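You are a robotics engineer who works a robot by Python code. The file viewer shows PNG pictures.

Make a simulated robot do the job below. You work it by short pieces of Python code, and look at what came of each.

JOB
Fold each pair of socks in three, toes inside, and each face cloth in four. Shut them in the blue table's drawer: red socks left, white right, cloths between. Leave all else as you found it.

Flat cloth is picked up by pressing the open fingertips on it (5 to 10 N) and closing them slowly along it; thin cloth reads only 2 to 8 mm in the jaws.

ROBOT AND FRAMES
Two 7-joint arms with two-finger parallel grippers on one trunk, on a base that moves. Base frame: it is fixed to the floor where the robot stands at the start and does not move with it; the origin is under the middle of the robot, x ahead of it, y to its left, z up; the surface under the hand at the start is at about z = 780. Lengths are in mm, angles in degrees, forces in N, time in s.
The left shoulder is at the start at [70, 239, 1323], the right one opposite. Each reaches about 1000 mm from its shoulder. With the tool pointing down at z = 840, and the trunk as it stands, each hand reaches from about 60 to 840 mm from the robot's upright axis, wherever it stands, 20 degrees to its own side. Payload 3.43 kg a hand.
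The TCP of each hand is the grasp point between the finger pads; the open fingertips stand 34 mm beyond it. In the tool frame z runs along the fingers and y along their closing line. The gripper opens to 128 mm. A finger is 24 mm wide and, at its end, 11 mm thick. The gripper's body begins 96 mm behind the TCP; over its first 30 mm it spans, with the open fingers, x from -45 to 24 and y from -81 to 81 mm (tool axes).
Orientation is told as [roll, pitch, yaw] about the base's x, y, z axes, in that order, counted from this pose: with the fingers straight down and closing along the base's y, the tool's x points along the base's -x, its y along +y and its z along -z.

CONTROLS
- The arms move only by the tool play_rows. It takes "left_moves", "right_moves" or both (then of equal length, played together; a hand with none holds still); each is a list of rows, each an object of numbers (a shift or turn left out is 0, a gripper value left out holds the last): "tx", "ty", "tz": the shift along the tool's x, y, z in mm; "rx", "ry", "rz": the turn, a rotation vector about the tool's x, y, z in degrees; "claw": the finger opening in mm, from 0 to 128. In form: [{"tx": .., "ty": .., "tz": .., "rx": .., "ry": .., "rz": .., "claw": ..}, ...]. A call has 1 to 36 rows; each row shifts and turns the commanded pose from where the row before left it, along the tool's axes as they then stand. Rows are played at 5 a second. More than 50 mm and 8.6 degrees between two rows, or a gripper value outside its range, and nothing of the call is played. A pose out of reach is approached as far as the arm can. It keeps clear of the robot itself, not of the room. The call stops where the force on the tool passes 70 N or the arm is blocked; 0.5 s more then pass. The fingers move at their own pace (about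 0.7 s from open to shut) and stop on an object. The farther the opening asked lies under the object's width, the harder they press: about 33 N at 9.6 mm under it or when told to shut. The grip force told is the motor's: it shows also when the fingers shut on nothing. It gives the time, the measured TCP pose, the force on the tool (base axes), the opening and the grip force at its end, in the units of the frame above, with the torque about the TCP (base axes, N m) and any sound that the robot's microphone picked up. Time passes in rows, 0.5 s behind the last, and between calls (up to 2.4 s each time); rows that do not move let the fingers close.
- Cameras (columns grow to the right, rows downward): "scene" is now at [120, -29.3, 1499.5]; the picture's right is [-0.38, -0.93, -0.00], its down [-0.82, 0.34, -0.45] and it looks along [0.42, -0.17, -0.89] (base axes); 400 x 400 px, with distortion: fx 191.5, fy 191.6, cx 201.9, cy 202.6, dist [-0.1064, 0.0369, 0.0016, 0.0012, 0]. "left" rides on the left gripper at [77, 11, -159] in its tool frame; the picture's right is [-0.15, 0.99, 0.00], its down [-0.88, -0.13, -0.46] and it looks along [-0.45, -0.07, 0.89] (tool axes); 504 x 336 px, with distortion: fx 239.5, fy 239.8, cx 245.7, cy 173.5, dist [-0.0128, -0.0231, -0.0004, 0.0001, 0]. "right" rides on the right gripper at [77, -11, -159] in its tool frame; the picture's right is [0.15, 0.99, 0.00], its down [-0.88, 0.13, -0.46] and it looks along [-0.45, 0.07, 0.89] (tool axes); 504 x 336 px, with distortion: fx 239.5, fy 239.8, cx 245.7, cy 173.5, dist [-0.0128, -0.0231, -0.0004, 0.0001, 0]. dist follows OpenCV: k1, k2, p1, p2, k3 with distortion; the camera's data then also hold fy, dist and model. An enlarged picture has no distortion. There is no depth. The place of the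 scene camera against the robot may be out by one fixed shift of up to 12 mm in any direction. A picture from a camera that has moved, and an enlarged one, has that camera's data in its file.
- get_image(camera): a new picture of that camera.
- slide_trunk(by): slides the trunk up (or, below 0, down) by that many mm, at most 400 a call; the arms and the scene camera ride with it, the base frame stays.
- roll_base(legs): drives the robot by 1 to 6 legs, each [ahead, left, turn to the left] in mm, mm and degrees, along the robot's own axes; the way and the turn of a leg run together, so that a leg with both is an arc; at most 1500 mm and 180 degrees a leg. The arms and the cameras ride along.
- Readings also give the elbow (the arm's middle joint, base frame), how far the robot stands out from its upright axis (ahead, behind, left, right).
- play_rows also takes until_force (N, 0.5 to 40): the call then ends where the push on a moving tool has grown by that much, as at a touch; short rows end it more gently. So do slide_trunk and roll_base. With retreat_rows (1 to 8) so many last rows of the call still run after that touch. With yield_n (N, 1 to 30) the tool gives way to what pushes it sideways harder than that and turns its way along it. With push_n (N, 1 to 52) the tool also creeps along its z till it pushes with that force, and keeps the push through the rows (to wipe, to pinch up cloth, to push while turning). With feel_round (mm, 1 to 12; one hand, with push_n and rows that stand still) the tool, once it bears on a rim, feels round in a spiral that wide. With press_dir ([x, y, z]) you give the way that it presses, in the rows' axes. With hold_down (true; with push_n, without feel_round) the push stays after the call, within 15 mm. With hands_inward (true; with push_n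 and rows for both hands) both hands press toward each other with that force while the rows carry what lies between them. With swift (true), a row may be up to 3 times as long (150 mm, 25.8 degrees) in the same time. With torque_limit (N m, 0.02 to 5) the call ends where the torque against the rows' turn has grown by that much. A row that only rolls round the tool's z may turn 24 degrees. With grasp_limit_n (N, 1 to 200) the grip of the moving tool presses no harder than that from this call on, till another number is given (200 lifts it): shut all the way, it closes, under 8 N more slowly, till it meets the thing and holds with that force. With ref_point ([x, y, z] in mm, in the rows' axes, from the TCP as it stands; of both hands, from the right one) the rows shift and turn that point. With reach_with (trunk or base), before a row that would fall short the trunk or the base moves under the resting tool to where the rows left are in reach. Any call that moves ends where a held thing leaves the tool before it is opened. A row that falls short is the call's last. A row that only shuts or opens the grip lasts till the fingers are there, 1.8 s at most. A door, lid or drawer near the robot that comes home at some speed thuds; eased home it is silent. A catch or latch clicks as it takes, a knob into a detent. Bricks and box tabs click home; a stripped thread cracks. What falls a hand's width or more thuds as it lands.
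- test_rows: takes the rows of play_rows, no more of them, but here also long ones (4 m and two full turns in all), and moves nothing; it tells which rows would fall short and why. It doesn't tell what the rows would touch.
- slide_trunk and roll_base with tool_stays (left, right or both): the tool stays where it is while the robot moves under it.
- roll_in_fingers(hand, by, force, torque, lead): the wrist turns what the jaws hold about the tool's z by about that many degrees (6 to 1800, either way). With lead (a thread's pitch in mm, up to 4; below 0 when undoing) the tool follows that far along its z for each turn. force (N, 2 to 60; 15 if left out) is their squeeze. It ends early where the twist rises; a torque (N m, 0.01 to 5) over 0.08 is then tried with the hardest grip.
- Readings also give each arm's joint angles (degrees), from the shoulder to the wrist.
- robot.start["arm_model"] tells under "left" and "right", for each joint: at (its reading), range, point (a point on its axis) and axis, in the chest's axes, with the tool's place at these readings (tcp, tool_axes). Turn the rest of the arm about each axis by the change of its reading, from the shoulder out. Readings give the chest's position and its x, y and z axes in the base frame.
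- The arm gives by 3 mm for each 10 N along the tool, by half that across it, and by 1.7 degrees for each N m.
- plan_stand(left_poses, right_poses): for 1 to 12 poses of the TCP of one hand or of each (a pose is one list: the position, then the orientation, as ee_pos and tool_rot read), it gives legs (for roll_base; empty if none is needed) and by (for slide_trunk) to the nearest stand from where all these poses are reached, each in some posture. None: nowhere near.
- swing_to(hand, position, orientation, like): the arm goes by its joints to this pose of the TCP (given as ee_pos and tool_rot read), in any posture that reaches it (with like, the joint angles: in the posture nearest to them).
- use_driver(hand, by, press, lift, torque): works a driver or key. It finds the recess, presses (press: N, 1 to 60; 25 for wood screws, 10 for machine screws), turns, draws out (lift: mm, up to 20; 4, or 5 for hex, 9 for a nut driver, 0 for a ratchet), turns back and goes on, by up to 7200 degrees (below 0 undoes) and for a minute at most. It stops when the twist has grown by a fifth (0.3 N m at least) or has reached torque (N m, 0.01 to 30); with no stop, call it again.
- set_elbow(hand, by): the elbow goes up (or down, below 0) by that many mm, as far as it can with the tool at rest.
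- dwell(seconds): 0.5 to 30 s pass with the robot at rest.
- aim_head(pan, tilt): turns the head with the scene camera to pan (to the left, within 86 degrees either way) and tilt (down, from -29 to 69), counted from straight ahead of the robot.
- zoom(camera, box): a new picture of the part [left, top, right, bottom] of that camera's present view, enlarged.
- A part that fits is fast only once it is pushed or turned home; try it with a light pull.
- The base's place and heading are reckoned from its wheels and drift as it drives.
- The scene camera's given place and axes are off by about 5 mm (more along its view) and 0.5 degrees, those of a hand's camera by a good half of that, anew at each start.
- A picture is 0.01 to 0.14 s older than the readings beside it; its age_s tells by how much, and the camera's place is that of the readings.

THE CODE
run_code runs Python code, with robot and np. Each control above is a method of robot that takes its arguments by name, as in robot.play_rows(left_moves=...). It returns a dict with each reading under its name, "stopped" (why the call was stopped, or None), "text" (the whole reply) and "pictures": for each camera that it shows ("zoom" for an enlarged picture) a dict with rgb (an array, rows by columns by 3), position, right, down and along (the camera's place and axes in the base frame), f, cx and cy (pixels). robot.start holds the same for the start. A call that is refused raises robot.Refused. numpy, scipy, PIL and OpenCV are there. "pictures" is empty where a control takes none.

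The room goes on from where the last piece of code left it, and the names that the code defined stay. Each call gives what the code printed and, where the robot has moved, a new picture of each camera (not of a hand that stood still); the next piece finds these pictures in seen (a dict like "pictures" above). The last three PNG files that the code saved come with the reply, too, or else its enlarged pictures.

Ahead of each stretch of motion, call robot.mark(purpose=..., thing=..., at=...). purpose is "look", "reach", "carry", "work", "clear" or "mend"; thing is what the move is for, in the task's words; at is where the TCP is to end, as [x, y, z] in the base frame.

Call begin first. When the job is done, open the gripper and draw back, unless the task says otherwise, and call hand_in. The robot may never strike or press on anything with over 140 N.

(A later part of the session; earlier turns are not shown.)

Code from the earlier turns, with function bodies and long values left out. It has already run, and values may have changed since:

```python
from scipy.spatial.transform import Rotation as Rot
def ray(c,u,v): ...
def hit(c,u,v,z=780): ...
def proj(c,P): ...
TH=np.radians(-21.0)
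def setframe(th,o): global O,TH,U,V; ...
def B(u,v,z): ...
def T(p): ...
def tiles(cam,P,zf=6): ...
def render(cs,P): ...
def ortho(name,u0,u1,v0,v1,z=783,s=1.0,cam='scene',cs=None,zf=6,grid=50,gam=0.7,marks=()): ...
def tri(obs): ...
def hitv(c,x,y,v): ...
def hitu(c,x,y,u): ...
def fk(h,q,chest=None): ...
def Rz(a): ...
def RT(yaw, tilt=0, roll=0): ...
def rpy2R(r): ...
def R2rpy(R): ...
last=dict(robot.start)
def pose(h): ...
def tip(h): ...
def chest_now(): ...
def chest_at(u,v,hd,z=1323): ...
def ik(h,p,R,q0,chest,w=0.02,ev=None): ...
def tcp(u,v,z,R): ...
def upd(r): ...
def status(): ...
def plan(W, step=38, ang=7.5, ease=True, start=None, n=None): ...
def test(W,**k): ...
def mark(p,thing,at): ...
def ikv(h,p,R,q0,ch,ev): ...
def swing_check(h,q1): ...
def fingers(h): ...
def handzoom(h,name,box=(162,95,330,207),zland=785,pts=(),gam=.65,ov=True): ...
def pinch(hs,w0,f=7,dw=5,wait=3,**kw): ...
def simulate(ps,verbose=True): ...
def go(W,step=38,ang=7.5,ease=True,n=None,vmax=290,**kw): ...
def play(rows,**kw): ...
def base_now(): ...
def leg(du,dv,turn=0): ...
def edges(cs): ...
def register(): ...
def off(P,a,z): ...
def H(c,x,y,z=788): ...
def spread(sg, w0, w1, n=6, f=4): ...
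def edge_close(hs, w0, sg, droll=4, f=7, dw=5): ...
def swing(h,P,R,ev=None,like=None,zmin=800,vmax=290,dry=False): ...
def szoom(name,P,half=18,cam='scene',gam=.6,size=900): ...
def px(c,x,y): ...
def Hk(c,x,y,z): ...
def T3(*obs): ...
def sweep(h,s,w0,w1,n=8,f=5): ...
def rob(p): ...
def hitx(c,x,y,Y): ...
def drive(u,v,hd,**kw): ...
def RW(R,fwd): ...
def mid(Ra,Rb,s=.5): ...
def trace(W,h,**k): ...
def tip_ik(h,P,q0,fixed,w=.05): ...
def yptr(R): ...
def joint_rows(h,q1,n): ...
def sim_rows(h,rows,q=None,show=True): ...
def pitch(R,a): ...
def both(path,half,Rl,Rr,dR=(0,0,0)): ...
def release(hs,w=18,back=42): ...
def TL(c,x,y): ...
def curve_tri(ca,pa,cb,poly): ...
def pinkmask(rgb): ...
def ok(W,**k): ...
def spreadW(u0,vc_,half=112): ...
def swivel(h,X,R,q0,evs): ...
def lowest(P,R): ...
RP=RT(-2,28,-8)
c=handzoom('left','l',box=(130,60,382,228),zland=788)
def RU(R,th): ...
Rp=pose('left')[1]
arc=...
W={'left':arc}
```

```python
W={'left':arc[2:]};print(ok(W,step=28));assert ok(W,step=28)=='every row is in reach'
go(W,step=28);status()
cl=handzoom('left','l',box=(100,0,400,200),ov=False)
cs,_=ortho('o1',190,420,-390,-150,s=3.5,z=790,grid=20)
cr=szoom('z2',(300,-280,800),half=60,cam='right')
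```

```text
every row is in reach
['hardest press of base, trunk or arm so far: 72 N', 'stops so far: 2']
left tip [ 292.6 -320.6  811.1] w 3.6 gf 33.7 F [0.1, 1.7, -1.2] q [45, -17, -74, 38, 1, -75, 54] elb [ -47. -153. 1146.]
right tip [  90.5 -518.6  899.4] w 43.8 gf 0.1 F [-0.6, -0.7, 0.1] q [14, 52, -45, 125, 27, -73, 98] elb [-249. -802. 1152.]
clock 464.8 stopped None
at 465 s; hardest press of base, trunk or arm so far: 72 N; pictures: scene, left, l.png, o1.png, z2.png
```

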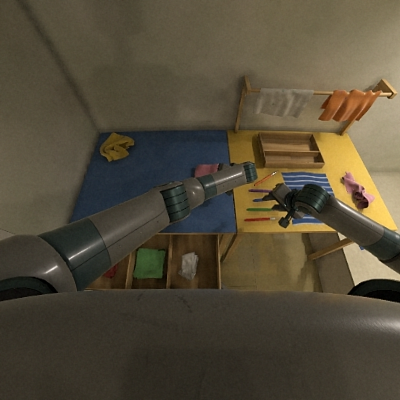

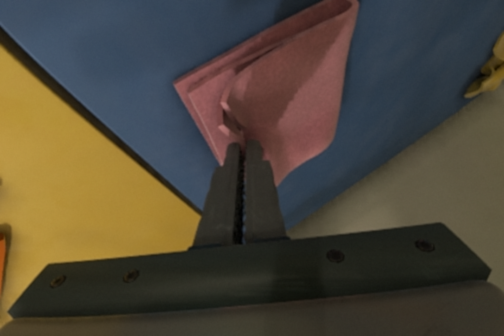

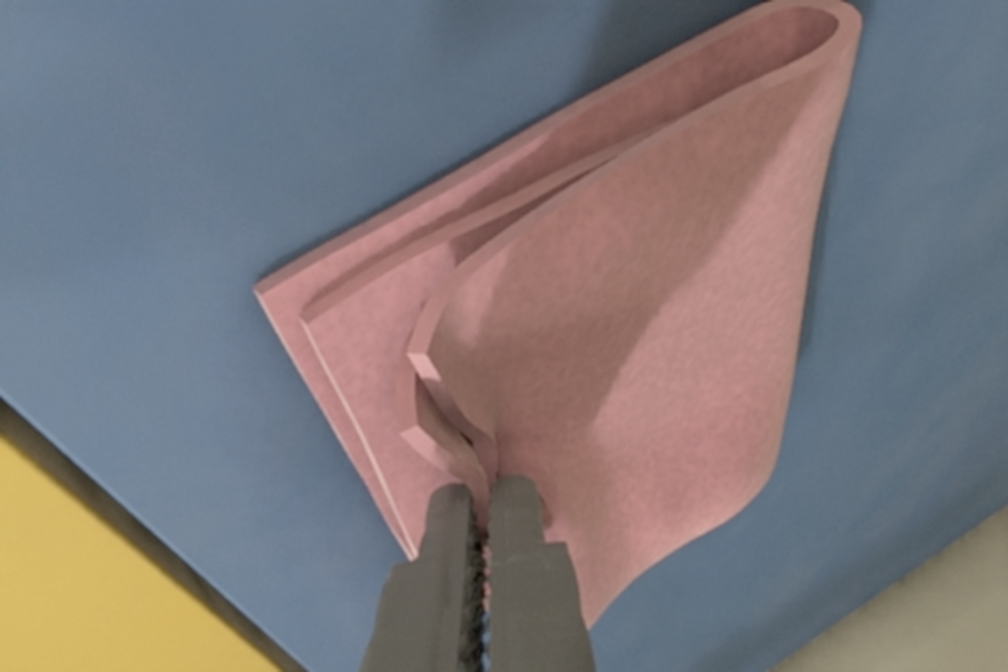

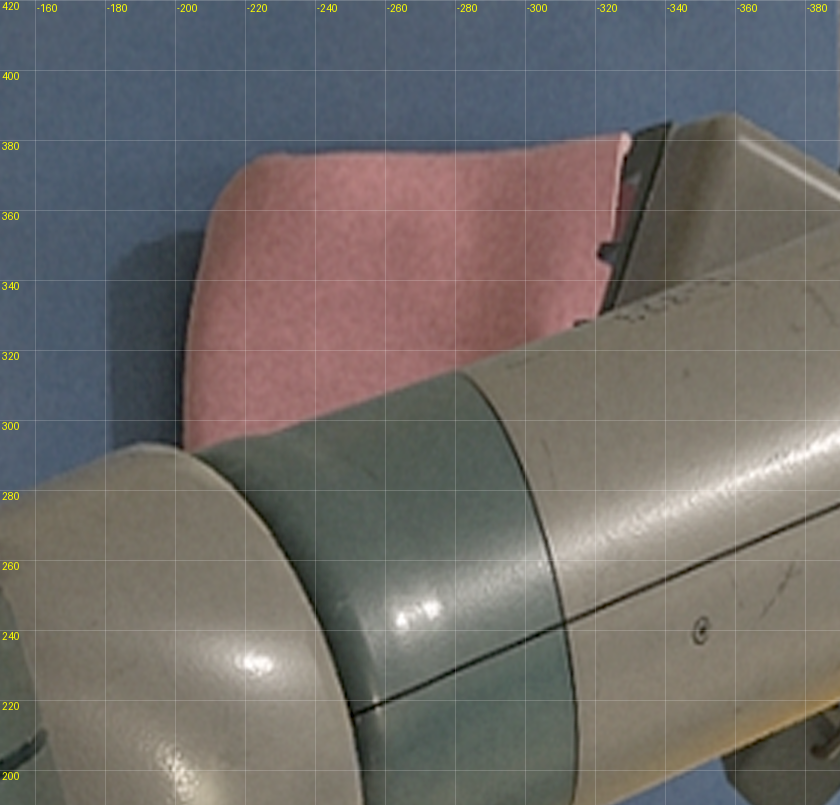

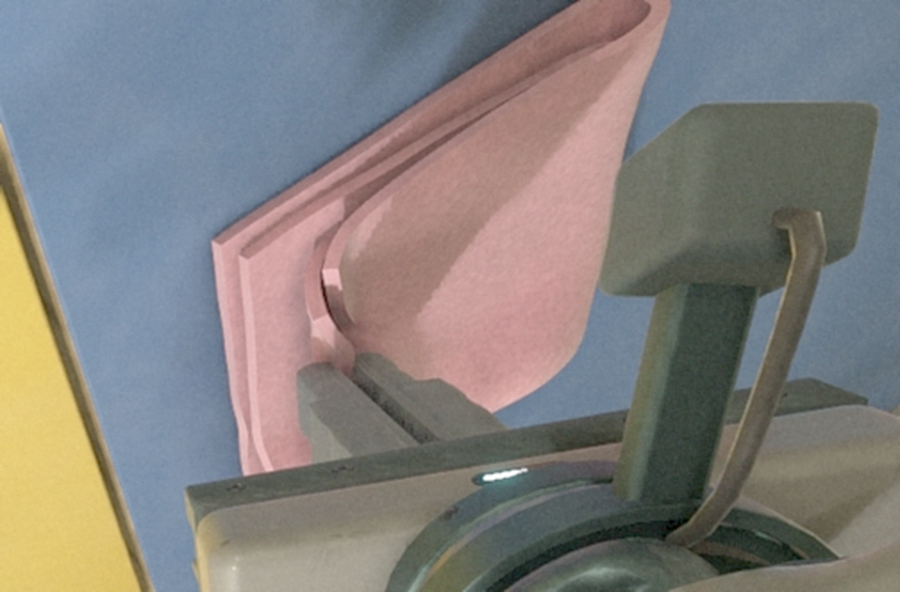

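```python
print('c1',T3(TL(cl,256,291),(cr,213,243)),'c2',T3(TL(cl,301,319),(cr,242,255)))
print('c4',T3(TL(cl,418,354),(cr,331,271)),'c3',T3(TL(cl,409,430),(cr,321,320)))
print('loop',T3(TL(cl,850,15),(cr,660,5)),H(cl,860,20,795))
print('edge4',curve_tri(dict(cl,k=2),(470,255),cr,[(331,271),(335,235),(360,195),(420,150),(520,90)]))
```

```text
c1 (array([ 217.3, -342.2,  791.3]), array([0.4, 0.4])) c2 (array([ 222.7, -337.5,  798. ]), array([0.1, 0.1]))
c4 (array([ 228.5, -322.8,  818.6]), array([0.6, 0.6])) c3 (array([ 238. , -331.8,  825.2]), array([0.6, 0.6]))
loop (array([ 215.2, -217.7,  815.5]), array([0.1, 0.1])) [ 233.1 -191.8  795. ]
edge4 (array([ 227.7, -300.8,  801.7]), np.float64(0.2), array([356., 201.]))
at 465 s; hardest press of base, trunk or arm so far: 72 N; pictures: none, as the robot has not moved
```

```python
p0=tip('left');R0_=pose('left')[1];ax=lambda R,i:(T(B(0,0,0)+R[:,i]*100)/100)
y=ax(R0_,1);z=ax(R0_,2)
RY=RT(20,34,4)
W={'left':[(p0+y*4,None,11),(p0+y*8,None,19),(p0+y*8+[-8,-12,9],None,19),(p0+[-22,-24,42],None,22),((250,-270,895),mid(R0_,RY,.3),30),((270,-50,915),mid(R0_,RY,.7),38),((340,170,895),RY,42)]}
trace(W,'left',step=42);print(ok(W,step=42))
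```

```text
1 [ 45 -16 -74  39   1 -75  53] 0.0 [ -44. -150. 1145.]
2 [ 45 -17 -74  44   1 -81  54] 0.0 [ -45. -154. 1146.]
3 [ 45 -14 -73  55   1 -89  55] 0.0 [ -42. -132. 1138.]
4 [ 43  -7 -71  69   1 -95  58] 0.0 [ -41.  -80. 1121.]
5 [ 42  -1 -69  77   1 -98  60] 0.0 [ -43.  -39. 1111.]
6 [ 41   4 -67  83   2 -99  60] 0.0 [ -46.   -3. 1106.]
7 [ 40   8 -65  88   3 -99  61] 0.0 [ -51.   32. 1103.]
8 [ 39  13 -63  91   4 -98  61] 0.0 [ -57.   67. 1103.]
9 [ 38  17 -60  94   6 -96  62] 0.0 [ -65.   99. 1105.]
10 [ 38  21 -58  96   7 -94  62] 0.0 [ -75.  129. 1108.]
11 [ 37  25 -56  96   9 -92  62] 0.0 [ -84.  156. 1113.]
12 [ 36  28 -53  96  11 -88  61] 0.0 [ -92.  180. 1119.]
13 [ 36  31 -51  94  13 -84  61] 0.0 [ -98.  200. 1127.]
14 [ 36  34 -50  91  15 -80  59] 0.0 [-103.  216. 1135.]
15 [ 36  35 -48  87  18 -75  58] 0.0 [-105.  227. 1142.]
16 [ 37  36 -47  83  20 -72  56] 0.0 [-104.  234. 1148.]
17 [ 37  37 -46  80  21 -70  55] 0.0 [-103.  236. 1151.]
every row is in reach
at 465 s; hardest press of base, trunk or arm so far: 72 N; pictures: scene
```

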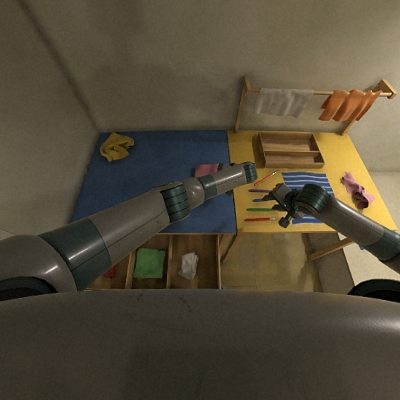

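```python
def let_go(h,sg,w,ws,step=42,vmax=285,other=None,half=False):
    # open with the lower finger staying put, then follow the waypoints in the same call
    p0=tip(h);R=pose(h)[1];w0=last[h+'_gripper_width'];d=0 if half else sg*(w-w0)/2
    W={h:ws};W.update(other or {})
    rows,ps=plan(W,step,start={h:(p0+ax(R,1)*d,R,w)})
    for k,(mx,E,q) in simulate(ps,False).items(): assert mx<4 and E[:,1].max()<vmax
    for k in rows: rows[k]=([dict(ty=d/2,claw=(w+w0)/2+2),dict(ty=d/2,claw=w)] if k==h else [{},{}])+rows[k]
    t=robot.test_rows(**{k+'_moves':r[:36] for k,r in rows.items()})['text'].split('\nat ')[0];assert t=='every row is in reach',t
    return play(rows)
mark('clear','pink face cloth',(340,170,895))
let_go('left',1,19,W['left'][2:]);status()
cs,_=ortho('o1',190,420,-390,-150,s=3.5,z=792,grid=20)
cl=szoom('z2',(510,240,800),half=80,cam='left')
c1=szoom('z1',(290,-270,800),half=20)
```

```text
['hardest press of base, trunk or arm so far: 72 N', 'stops so far: 2']
left tip [338.6 171.4 896.1] w 40.6 gf 0.1 F [-0.9, 1.3, -0.7] q [38, 38, -48, 82, 21, -70, 57] elb [-103.  243. 1157.]
right tip [  90.4 -518.   899.5] w 43.8 gf 0.0 F [0.2, -0.6, -0.2] q [13, 52, -44, 125, 27, -72, 98] elb [-249. -803. 1152.]
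clock 469.4 stopped None
at 469 s; hardest press of base, trunk or arm so far: 72 N; pictures: scene, left, o1.png, z2.png, z1.png
```

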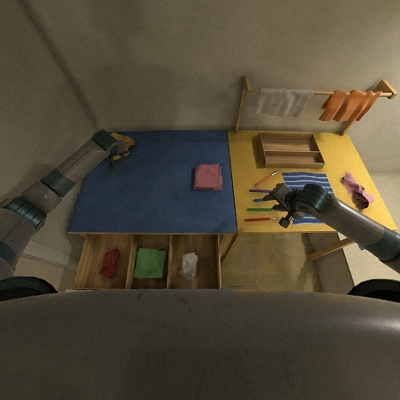

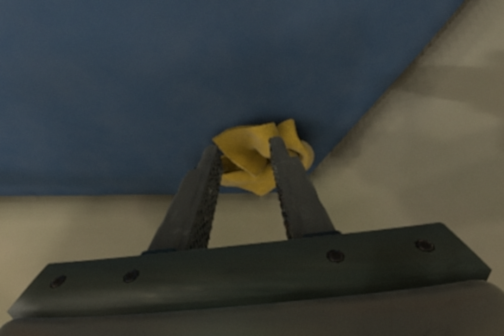

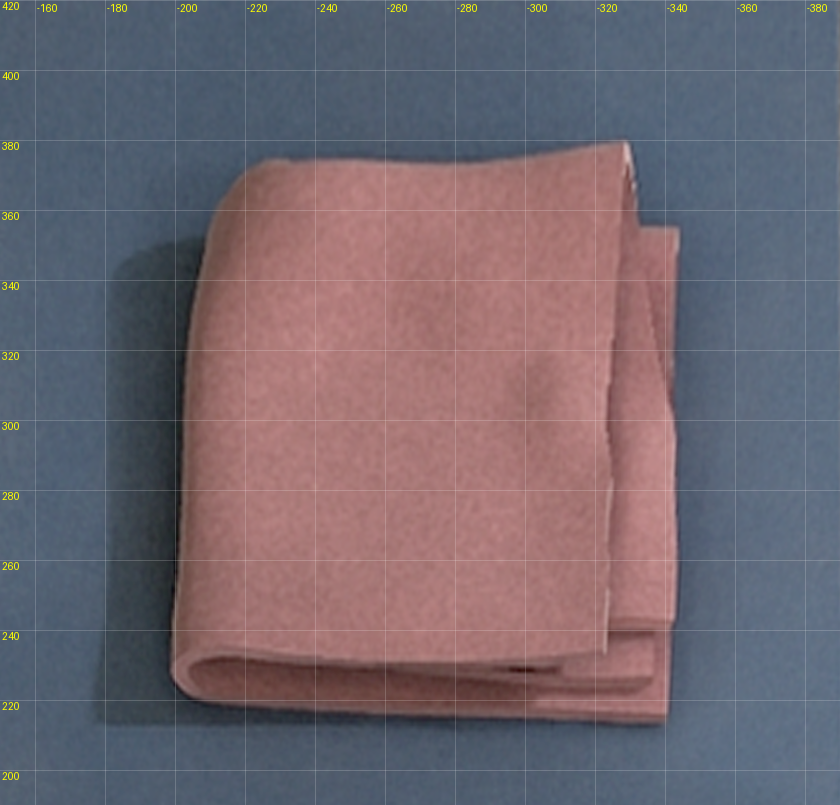

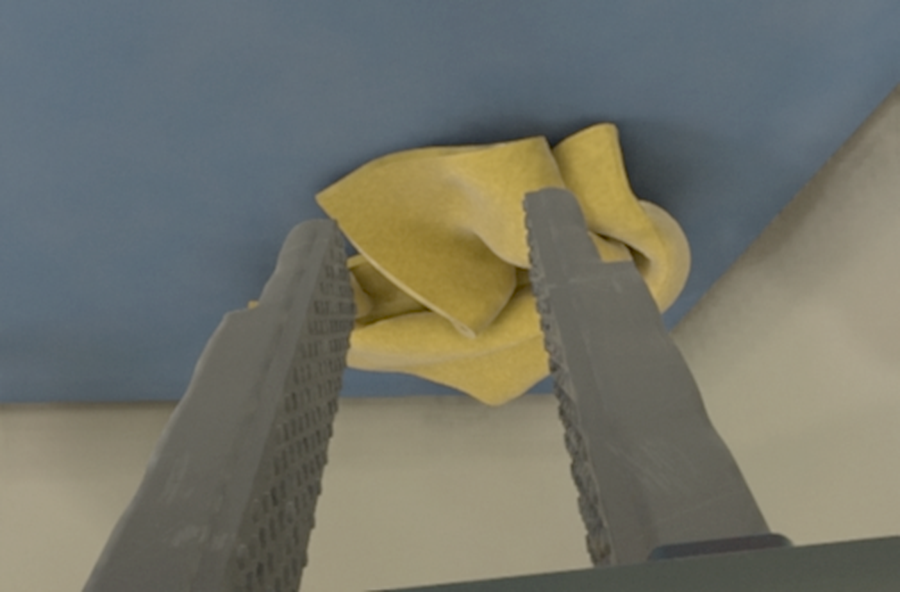

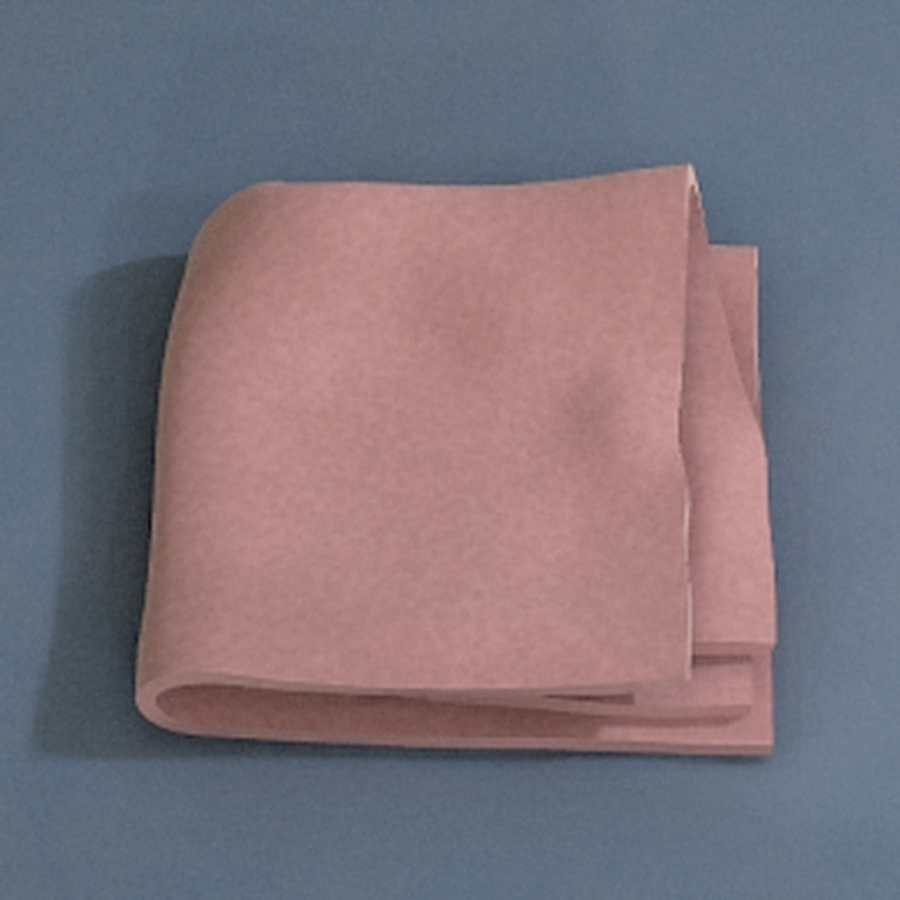

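```python
def longtest(h,ws):
    X,R=tcp(*tip(h),pose(h)[1]),pose(h)[1];rows=[]
    for w in ws:
        X2=tcp(*w[0],w[1]);t=R.T@(X2-X);rv=np.degrees(Rot.from_matrix(R.T@w[1]).as_rotvec())
        rows.append({k:round(float(x),3) for k,x in zip(('tx','ty','tz','rx','ry','rz'),np.r_[t,rv])});X,R=X2,w[1]
    return robot.test_rows(**{h+'_moves':rows})['text'].split('\nat ')[0]
RG=RU(RT(-2,22,0),-12);RD=RW(RT(90,22,0),16);Rr0=pose('right')[1]
app=[((200,-350,900),mid(Rr0,RG,.6),50),((282,-206,838),RG,56)]
dn=[((298,-213.5,793),RG,56)]
RG2=RG@Rot.from_euler('x',12,degrees=True).as_matrix()
car=[((298,-238,796),RG2),((285,-255,855),mid(RG2,RD,.08)),((220,-230,925),mid(RG2,RD,.3)),((60,-110,935),mid(RG2,RD,.75)),((-48,-10,905),RD),((-48,0,830),RD),((-100,0,780),RD),((-152,0,700),RD)]
print(longtest('right',app+dn+car));trace({'right':app+dn+car},'right',step=48)
```

```text
every row is in reach
1 [ 17  48 -47 123  27 -76  95] 0.0 [-225. -781. 1139.]
2 [ 23  42 -51 120  26 -82  91] 0.0 [-186. -746. 1123.]
3 [ 28  36 -54 116  25 -87  87] 0.0 [-150. -711. 1114.]
4 [ 33  31 -58 111  24 -90  83] 0.0 [-116. -674. 1110.]
5 [ 37  26 -61 105  23 -93  79] 0.0 [ -85. -636. 1112.]
6 [ 40  20 -64  99  23 -94  76] 0.0 [ -59. -597. 1117.]
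7 [ 43  14 -67  90  22 -93  73] 0.0 [ -37. -549. 1122.]
8 [ 46   7 -69  80  21 -91  70] 0.0 [ -22. -499. 1130.]
9 [ 47   1 -71  69  20 -87  66] 0.0 [ -14. -453. 1140.]
10 [ 49  -4 -73  58  20 -82  62] 0.0 [ -11. -420. 1147.]
11 [ 48  -7 -74  46  20 -73  60] 0.0 [ -17. -396. 1147.]
12 [ 49 -10 -75  40  18 -74  60] 0.0 [ -17. -374. 1154.]
13 [ 50 -14 -77  32  16 -76  61] 0.0 [ -20. -345. 1164.]
14 [ 50  -6 -77  51  17 -84  60] 0.0 [  -9. -405. 1153.]
15 [ 50   0 -78  65  18 -90  57] 0.0 [  -2. -449. 1154.]
16 [ 51   4 -78  76  20 -94  55] 0.0 [   1. -477. 1157.]
17 [ 52   7 -79  85  21 -96  52] 0.0 [   3. -496. 1159.]
18 [ 52   9 -81  91  22 -97  50] 0.0 [   2. -509. 1160.]
19 [ 51  10 -82  96  22 -96  47] 0.0 [   0. -519. 1159.]
20 [ 51  11 -84 100  23 -96  45] 0.0 [  -1. -524. 1158.]
21 [ 51  11 -85 104  23 -95  42] 0.0 [  -2. -526. 1157.]
22 [ 51  11 -87 106  24 -93  40] 0.0 [  -2. -524. 1157.]
23 [ 51  10 -89 109  24 -92  37] 0.0 [  -2. -520. 1156.]
24 [ 52   9 -90 110  25 -91  35] 0.0 [  -2. -513. 1155.]
25 [ 52   8 -92 112  25 -89  32] 0.0 [  -2. -504. 1154.]
26 [ 51   6 -94 112  25 -88  30] 0.0 [  -3. -488. 1151.]
27 [ 50   2 -97 112  25 -87  28] 0.0 [  -9. -464. 1145.]
28 [ 50   0 -99 110  25 -84  25] 0.0 [ -14. -442. 1140.]
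29 [  50   -2 -101  108   26  -80   20] 0.0 [ -15. -433. 1140.]
30 [  48   -2 -102  103   24  -76   19] 0.0 [ -26. -430. 1129.]
31 [  45   -2 -104   97   22  -70   18] 0.0 [ -41. -428. 1114.]
32 [  42   -3 -107   95   18  -69   20] 0.0 [ -61. -425. 1097.]
33 [  38   -3 -109   93   14  -68   22] 0.0 [ -85. -421. 1079.]
34 [  34   -4 -111   89   10  -66   23] 0.0 [-107. -417. 1064.]
35 [  32   -5 -112   85    7  -63   24] 0.0 [-125. -412. 1054.]
36 [  30   -5 -113   82    6  -61   25] 0.0 [-135. -410. 1049.]
at 469 s; hardest press of base, trunk or arm so far: 72 N; pictures: scene
```

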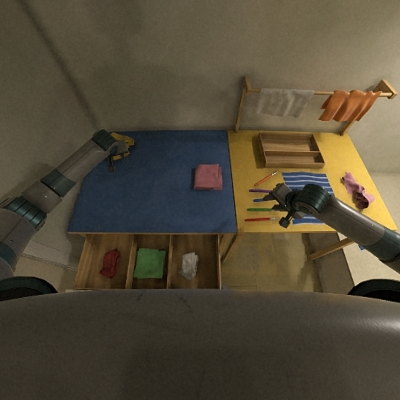

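```python
RG=RU(RT(-2,24,0),-12);RD=RW(RT(90,24,0),16)
app=[((200,-350,900),mid(Rr0,RG,.6),50),((280,-205,838),RG,56)]
mark('reach','pink face cloth',(298,-213.5,793))
go({'right':app},step=42);status()
c=handzoom('right','r',box=(130,60,382,228),zland=793)
```

```text
['hardest press of base, trunk or arm so far: 72 N', 'stops so far: 2']
left tip [338.8 171.4 895.6] w 40.6 gf 0.1 F [-0.7, 0.9, -0.7] q [38, 38, -48, 82, 21, -70, 57] elb [-104.  244. 1156.]
right tip [ 280.4 -206.7  837.8] w 55.8 gf 0.0 F [-0.8, 0.3, 0.7] q [48, -2, -74, 62, 18, -83, 64] elb [ -15. -432. 1140.]
clock 473.1 stopped None
at 473 s; hardest press of base, trunk or arm so far: 72 N; pictures: scene, right, r.png
```

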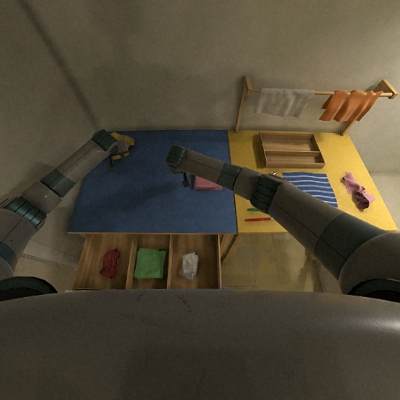

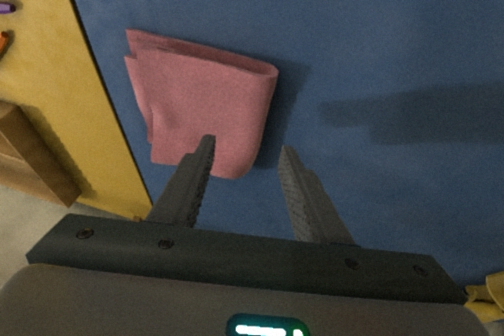

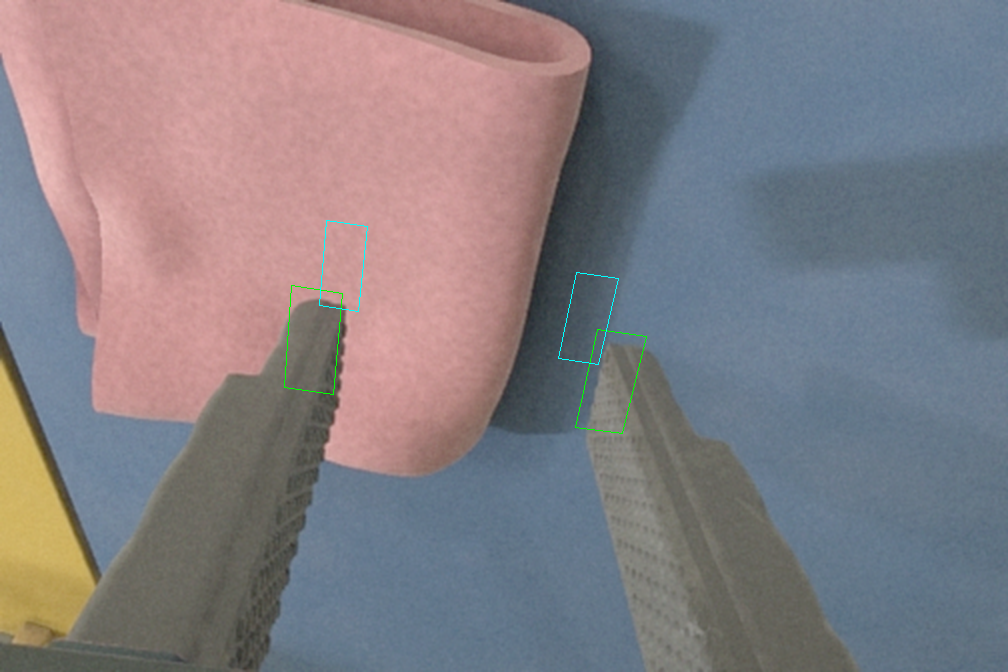

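```python
e=H(c,532,280,795);print(e,H(c,590,55,795))
vt=e[1]-39+27.4
go({'right':[((300,vt,794.5),RG,56)]},step=30);status()
play({'right':[{},{},{}]},push_n=6);status()
edge_close(['right'],56,{'right':1},droll=11,f=6);status()
c=handzoom('right','r',box=(130,40,382,208),ov=False)
c1=szoom('z1',(290,-270,800),half=22)
```

```text
[ 288.9 -199.2  795. ] [ 227.5 -196.5  795. ]
['hardest press of base, trunk or arm so far: 72 N', 'stops so far: 2']
left tip [338.5 171.4 895.9] w 40.6 gf 0.1 F [-0.7, 1.0, -0.6] q [38, 38, -48, 82, 21, -70, 57] elb [-104.  244. 1156.]
right tip [ 299.9 -210.6  795.1] w 55.8 gf 0.1 F [-0.6, 0.4, 1.2] q [47, -6, -74, 49, 17, -74, 61] elb [ -20. -405. 1140.]
clock 474.2 stopped None
['hardest press of base, trunk or arm so far: 72 N', 'stops so far: 2']
left tip [338.5 171.5 895.8] w 40.6 gf 0.0 F [-0.9, 1.1, -0.4] q [38, 38, -48, 82, 21, -70, 57] elb [-104.  244. 1156.]
right tip [ 300.7 -210.9  792.9] w 56.0 gf 0.3 F [-1.7, 0.5, 2.1] q [47, -6, -74, 48, 17, -73, 61] elb [ -20. -404. 1141.]
clock 475.2 stopped None
['hardest press of base, trunk or arm so far: 72 N', 'stops so far: 2']
left tip [338.6 171.3 895.9] w 40.6 gf 0.1 F [-1.0, 0.9, -0.8] q [38, 38, -48, 82, 21, -70, 57] elb [-104.  244. 1156.]
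right tip [ 301.7 -235.7  796.3] w 10.4 gf 32.4 F [-1.0, 2.4, 3.8] q [49, -12, -76, 38, 13, -77, 62] elb [ -21. -362. 1154.]
clock 478.4 stopped None
at 478 s; hardest press of base, trunk or arm so far: 72 N; pictures: scene, right, r.png, z1.png
```

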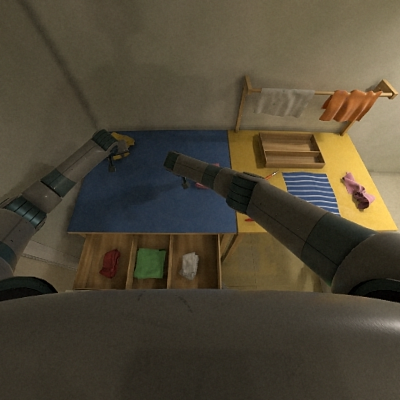

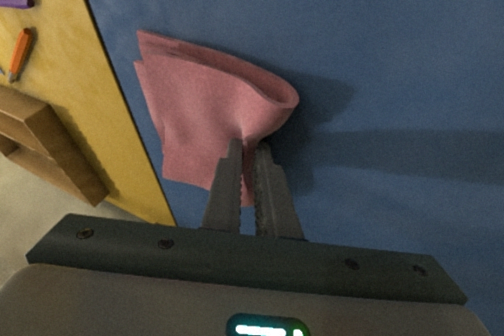

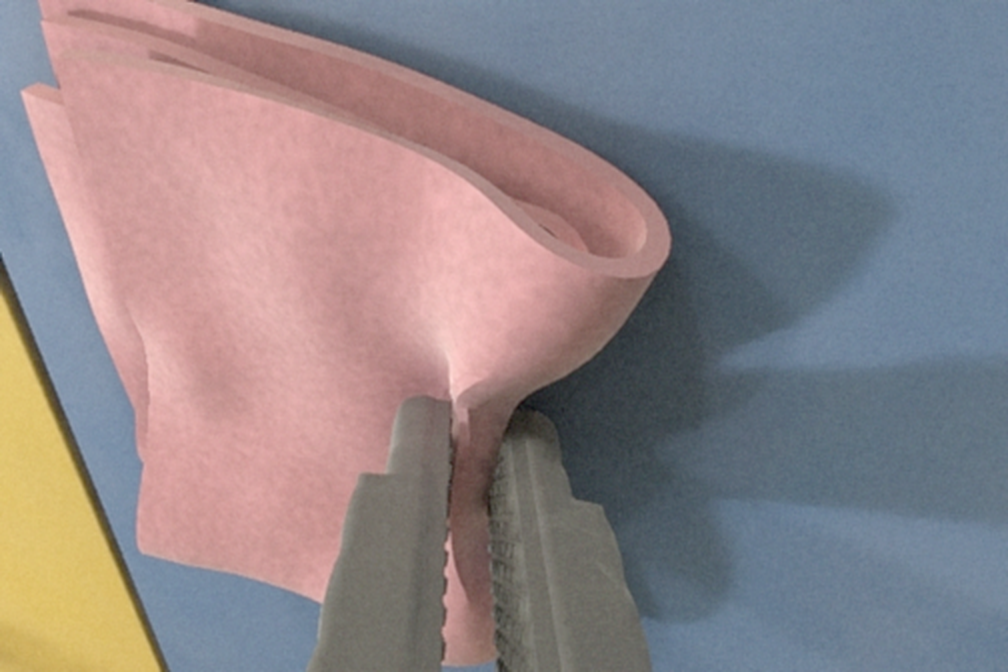

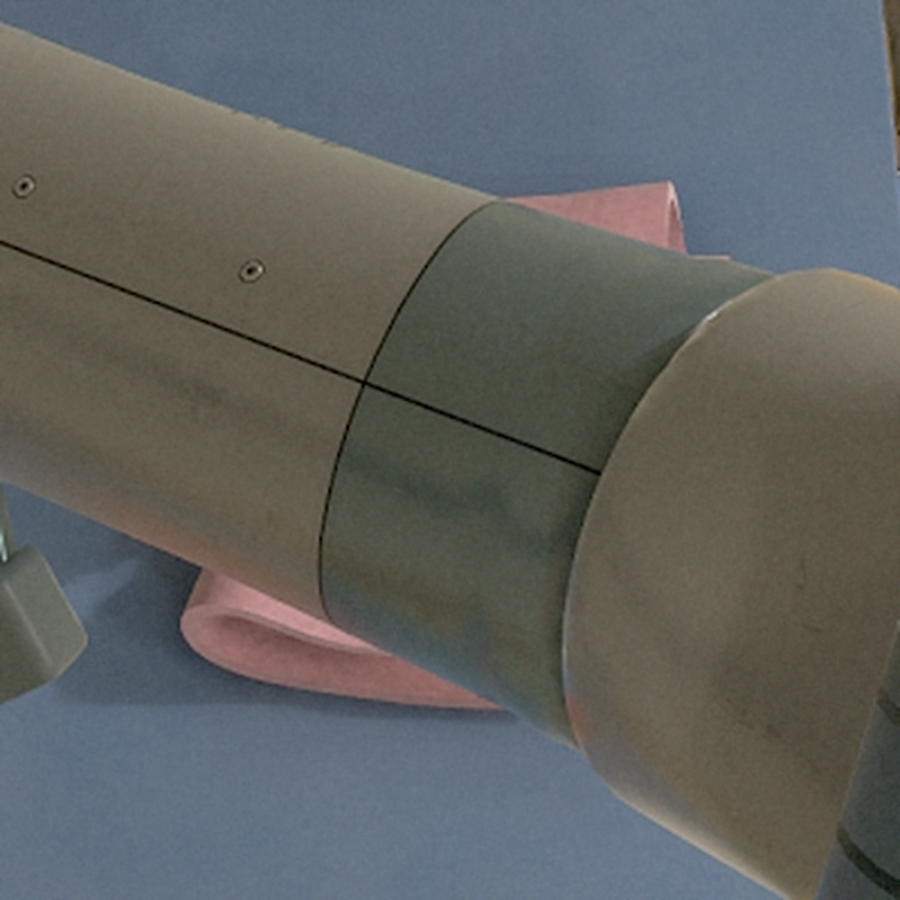

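```python
RG2=pose('right')[1];RD=RW(Rz(92)@RG2,-8);print(ax(RD,2),ax(RD,1))
car=[((290,-255,855),mid(RG2,RD,.08)),((220,-230,925),mid(RG2,RD,.3)),((60,-110,935),mid(RG2,RD,.75)),((-46,-8,915),RD),((-48,6,835),RD)]
W={'right':car};simulate(plan(W,step=36)[1]);assert ok(W,step=36)=='every row is in reach'
mark('carry','pink face cloth',(-155,6,700))
go(W,step=36);status()
for i in range(3): robot.get_image(camera='right')
c=handzoom('right','r',box=(90,30,420,250),ov=False)
c1=szoom('z1',(-60,0,740),half=30)
```

```text
[ 0.25169939  0.40406175 -0.87942113] [-0.96719466  0.07274056 -0.24339946]
 sim right err 0.0 elbow v max -395 min z 1106 end [ -48. -433. 1106.] q [43, -1, -102, 98, 20, -70, 21]
['hardest press of base, trunk or arm so far: 72 N', 'stops so far: 2']
left tip [338.7 171.6 895.7] w 40.6 gf 0.1 F [-0.3, 0.9, -0.5] q [38, 38, -48, 82, 21, -70, 57] elb [-103.  243. 1156.]
right tip [-48.2   5.  831.7] w 9.6 gf 28.8 F [-0.3, -1.4, -0.2] q [42, -1, -102, 98, 19, -70, 20] elb [ -55. -437. 1100.]
clock 482.6 stopped None
at 484 s; hardest press of base, trunk or arm so far: 72 N; pictures: scene, right, r.png, z1.png
```

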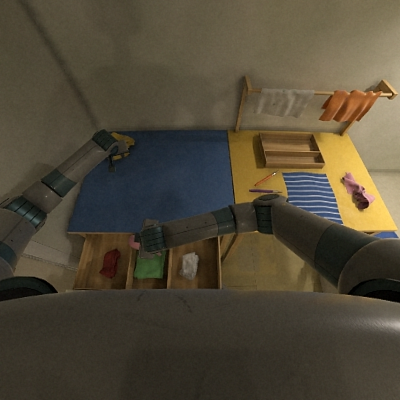

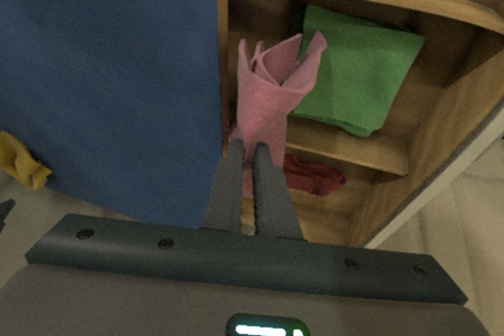

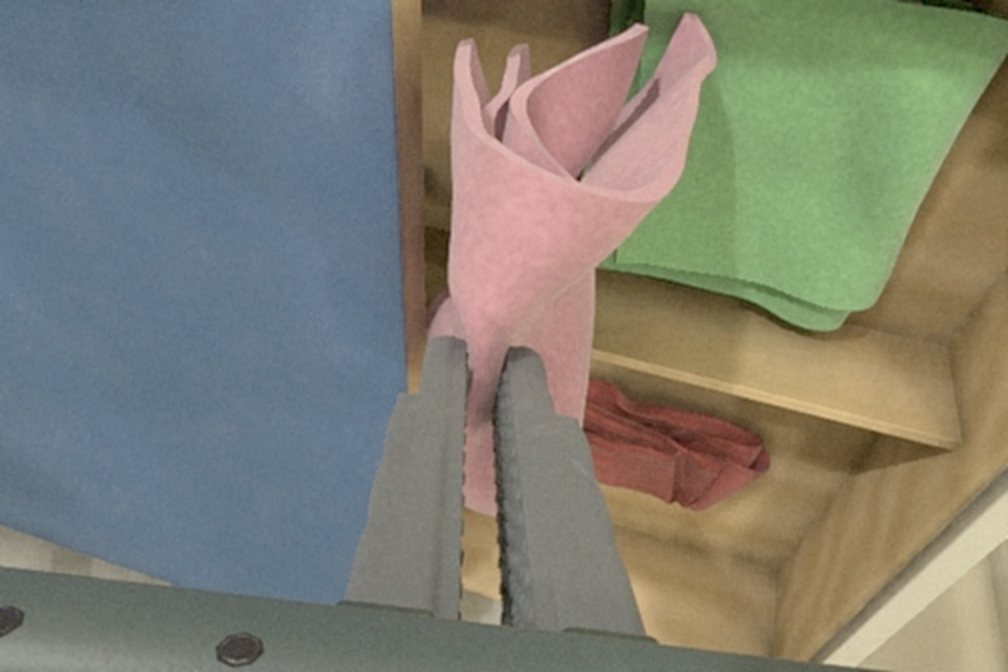

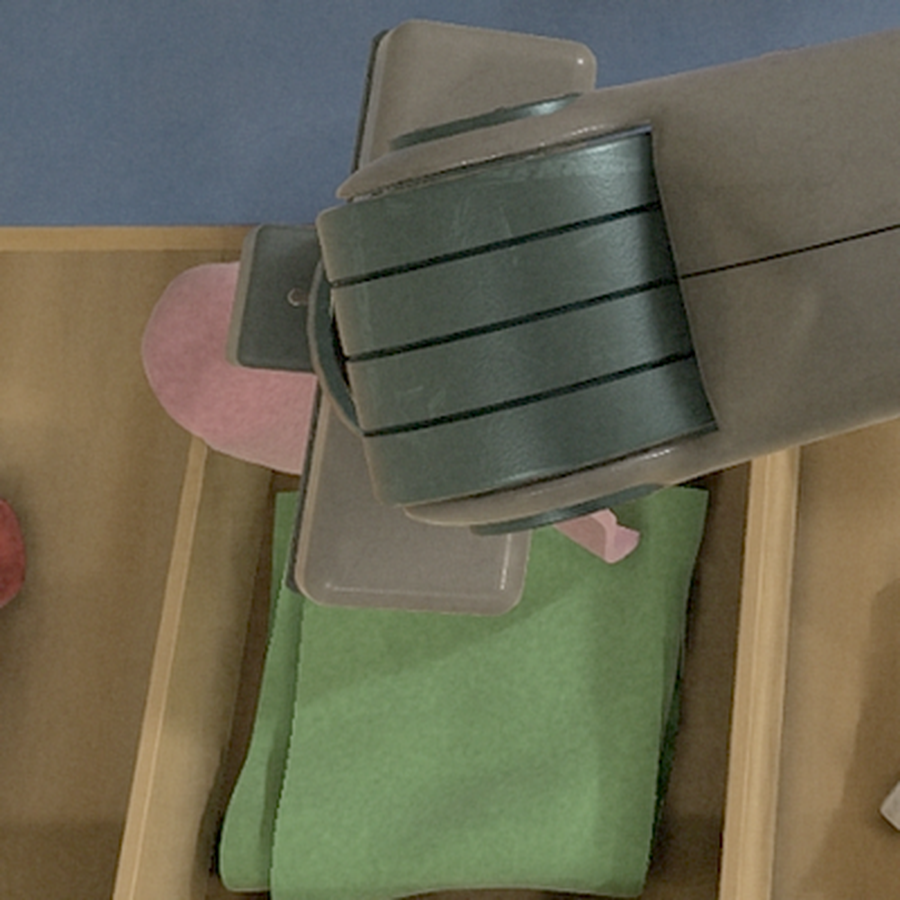

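```python
print(T3(TL(c,692,16),(c1,637,535)),T3(TL(c,712,65),(c1,612,560)))
for xy in [(692,16),(712,65),(640,27),(520,46),(465,42),(660,200)]:
    print(xy,[H(c,*xy,z).tolist() for z in (705,725,780,830)])
print(Hk(c1,143,345,820),Hk(c1,143,345,790))
```

```text
(array([-79.4, -49.1, 693.7]), array([1., 1.])) (array([-91.2, -45.3, 716.5]), array([0.8, 0.8]))
(692, 16) [[-80.0, -53.8, 705.0], [-80.4, -60.6, 725.0], [-81.3, -79.2, 780.0], [-82.1, -96.1, 830.0]]
(712, 65) [[-91.1, -40.1, 705.0], [-90.6, -47.9, 725.0], [-89.2, -69.3, 780.0], [-88.0, -88.7, 830.0]]
(640, 27) [[-63.9, -47.7, 705.0], [-65.5, -54.9, 725.0], [-69.7, -74.7, 780.0], [-73.5, -92.8, 830.0]]
(520, 46) [[-22.4, -34.1, 705.0], [-27.1, -42.3, 725.0], [-39.8, -64.9, 780.0], [-51.4, -85.5, 830.0]]
(465, 42) [[-1.2, -31.7, 705.0], [-7.4, -40.1, 725.0], [-24.5, -63.2, 780.0], [-40.0, -84.2, 830.0]]
(660, 200) [[-87.1, 13.6, 705.0], [-86.9, 1.9, 725.0], [-86.3, -30.6, 780.0], [-85.8, -60.1, 830.0]]
[-52.5  73.6 820. ] [-43.8  85.6 790. ]
at 484 s; hardest press of base, trunk or arm so far: 72 N; pictures: none, as the robot has not moved
```

```python
for xy in [(595,270),(592,350),(585,425),(490,515),(432,320)]:
    print(xy,[H(c,*xy,z).tolist() for z in (705,725,750,780,810)])
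sil=[(238,262),(180,272),(150,310),(143,345),(155,400),(200,440),(250,462),(300,472)]
for xy in [(592,350),(585,425),(490,515),(432,320)]: print(xy,curve_tri(dict(c,k=2),xy,c1,sil))
c2=handzoom('right','r',box=(200,100,320,215),ov=False,gam=.8)
c3=szoom('z1',(-50,50,760),half=14,gam=.8)
```

```text
(595, 270) [[-67.9, 54.4, 705.0], [-69.2, 39.6, 725.0], [-70.7, 21.0, 750.0], [-72.5, -1.2, 780.0], [-74.4, -23.5, 810.0]]
(592, 350) [[-75.7, 102.3, 705.0], [-76.3, 83.9, 725.0], [-77.1, 60.9, 750.0], [-78.1, 33.2, 780.0], [-79.1, 5.6, 810.0]]
(585, 425) [[-82.5, 159.0, 705.0], [-82.6, 136.4, 725.0], [-82.8, 108.1, 750.0], [-83.0, 74.1, 780.0], [-83.2, 40.1, 810.0]]
(490, 515) [[-35.2, 279.4, 705.0], [-38.8, 247.7, 725.0], [-43.4, 208.2, 750.0], [-48.9, 160.7, 780.0], [-54.5, 113.3, 810.0]]
(432, 320) [[10.4, 110.4, 705.0], [3.4, 91.4, 725.0], [-5.5, 67.6, 750.0], [-16.1, 39.1, 780.0], [-26.7, 10.5, 810.0]]
(592, 350) (array([-77.8,  39. , 773.9]), np.float64(0.2), array([296., 471.]))
(585, 425) (array([-83.1,  42.4, 808. ]), np.float64(0.2), array([246., 460.]))
(490, 515) (array([-59.9,  64.9, 840.6]), np.float64(0.4), array([144., 349.]))
(432, 320) (array([ -0.2,  81.6, 735.3]), np.float64(0.2), array([238., 262.]))
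at 484 s; hardest press of base, trunk or arm so far: 72 N; pictures: r.png, z1.png
```

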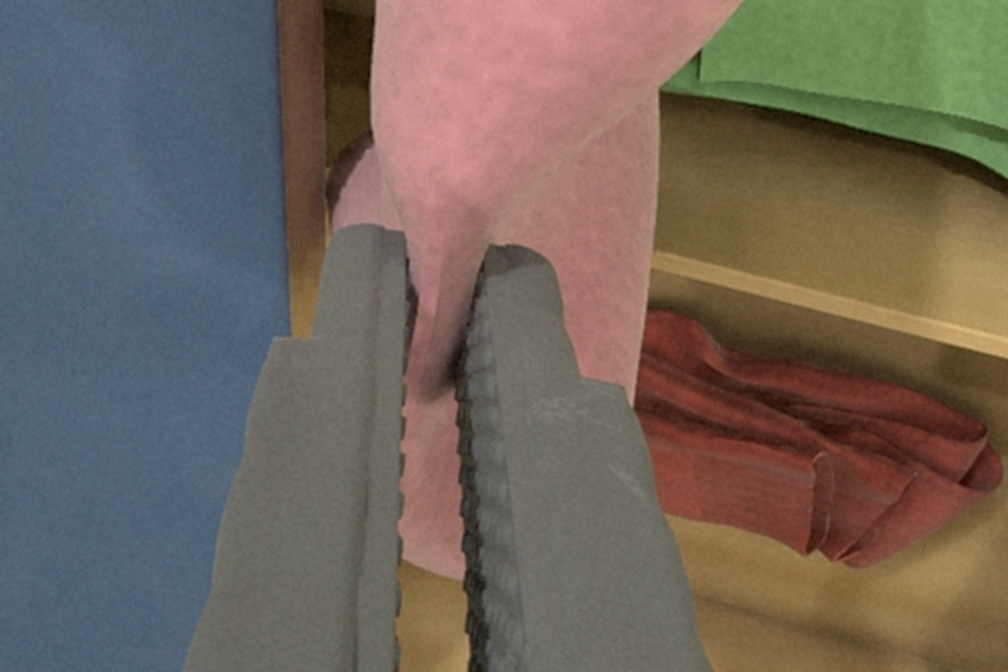

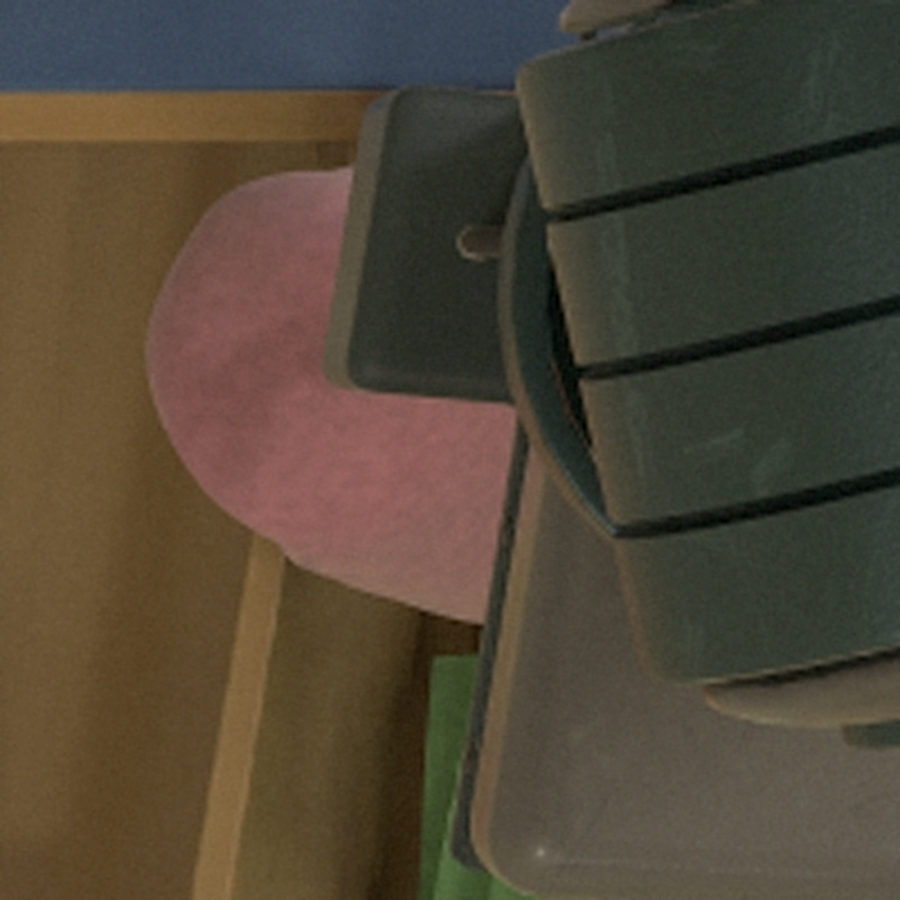

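```python
RDa=RU(RD,-6)
W={'right':[((-42,2,816),RDa),((-70,1,805),RDa),((-100,1,793),RDa),((-122,2,770),RDa)]}
assert ok(W,step=17)=='every row is in reach'
go(W,step=17);status()
c=handzoom('right','r',box=(90,30,420,250),ov=False)
c1=szoom('z1',(-100,0,720),half=26)
```

```text
['hardest press of base, trunk or arm so far: 72 N', 'stops so far: 2']
left tip [338.6 171.1 895.3] w 40.6 gf 0.0 F [0.4, 1.3, -0.8] q [38, 38, -48, 82, 21, -70, 57] elb [-103.  243. 1156.]
right tip [-121.8    1.8  770.7] w 9.6 gf 28.8 F [0.5, -1.7, 0.2] q [36, -6, -109, 92, 15, -74, 24] elb [ -97. -403. 1073.]
clock 486.5 stopped None
at 487 s; hardest press of base, trunk or arm so far: 72 N; pictures: scene, right, r.png, z1.png
```

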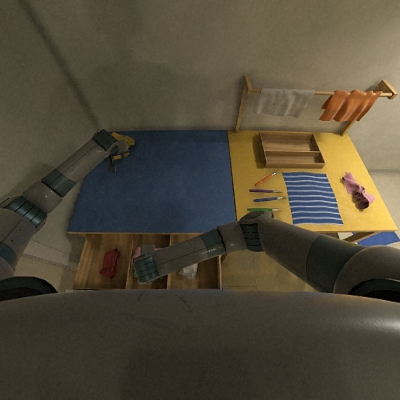

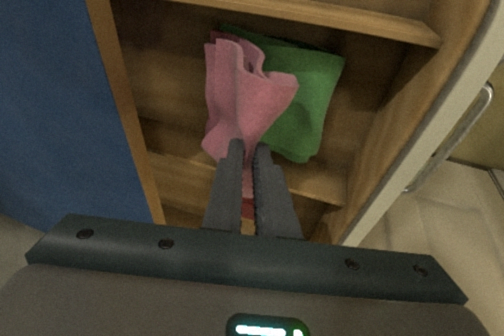

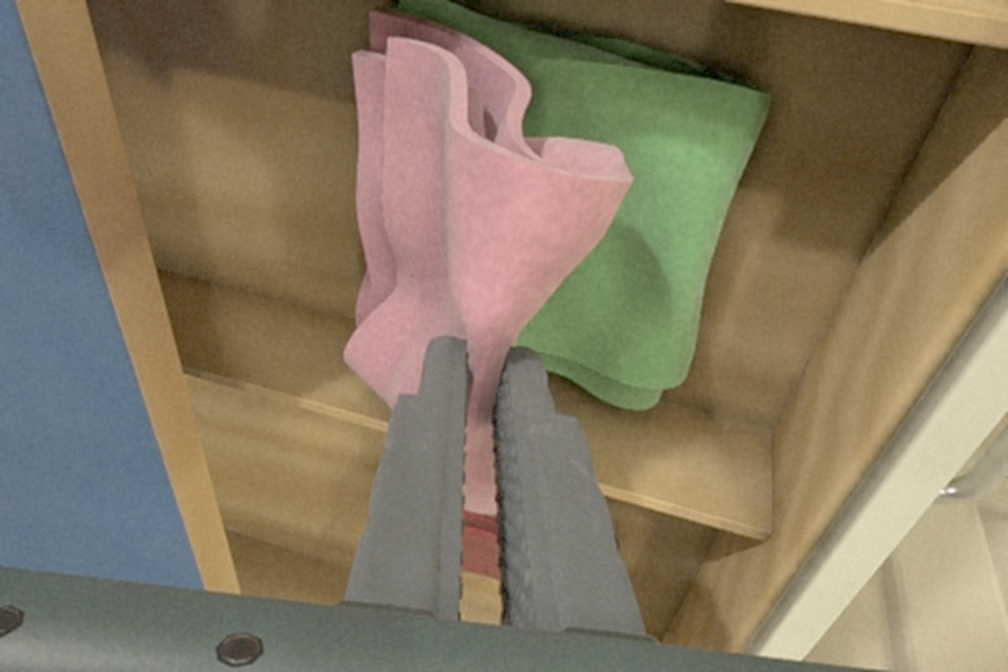

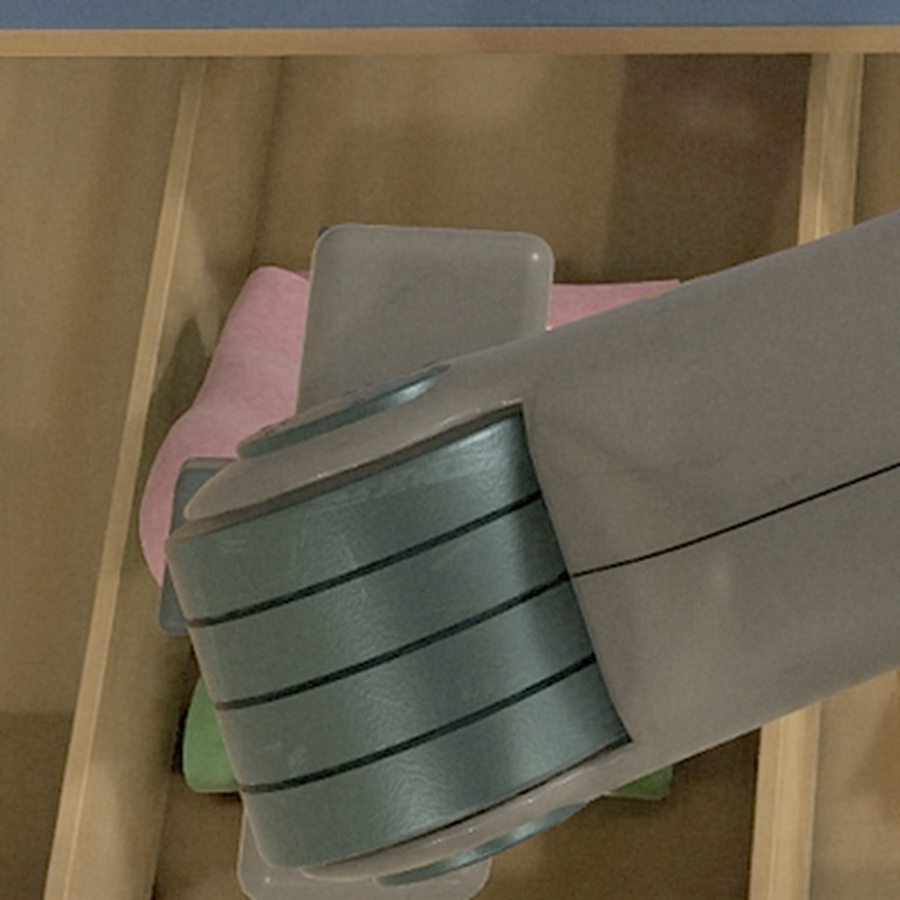

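```python
W={'right':[((-141,5,735),mid(RDa,RD,.5)),((-154,7,701),RD)]}
assert ok(W,step=20)=='every row is in reach'
go(W,step=20);status()
c=handzoom('right','r0',box=(90,30,420,250),ov=False)
c1=szoom('z1',(-100,0,720),half=26)
```

```text
['hardest press of base, trunk or arm so far: 72 N', 'stops so far: 2']
left tip [338.6 171.1 895.4] w 40.6 gf 0.1 F [-0.2, 1.5, -0.4] q [38, 38, -48, 82, 21, -70, 57] elb [-103.  242. 1156.]
right tip [-154.7    7.3  701.5] w 9.6 gf 28.6 F [0.1, -1.4, 1.3] q [29, -5, -112, 83, 4, -60, 28] elb [-144. -414. 1044.]
clock 488.3 stopped None
at 488 s; hardest press of base, trunk or arm so far: 72 N; pictures: scene, right, r0.png, z1.png
```

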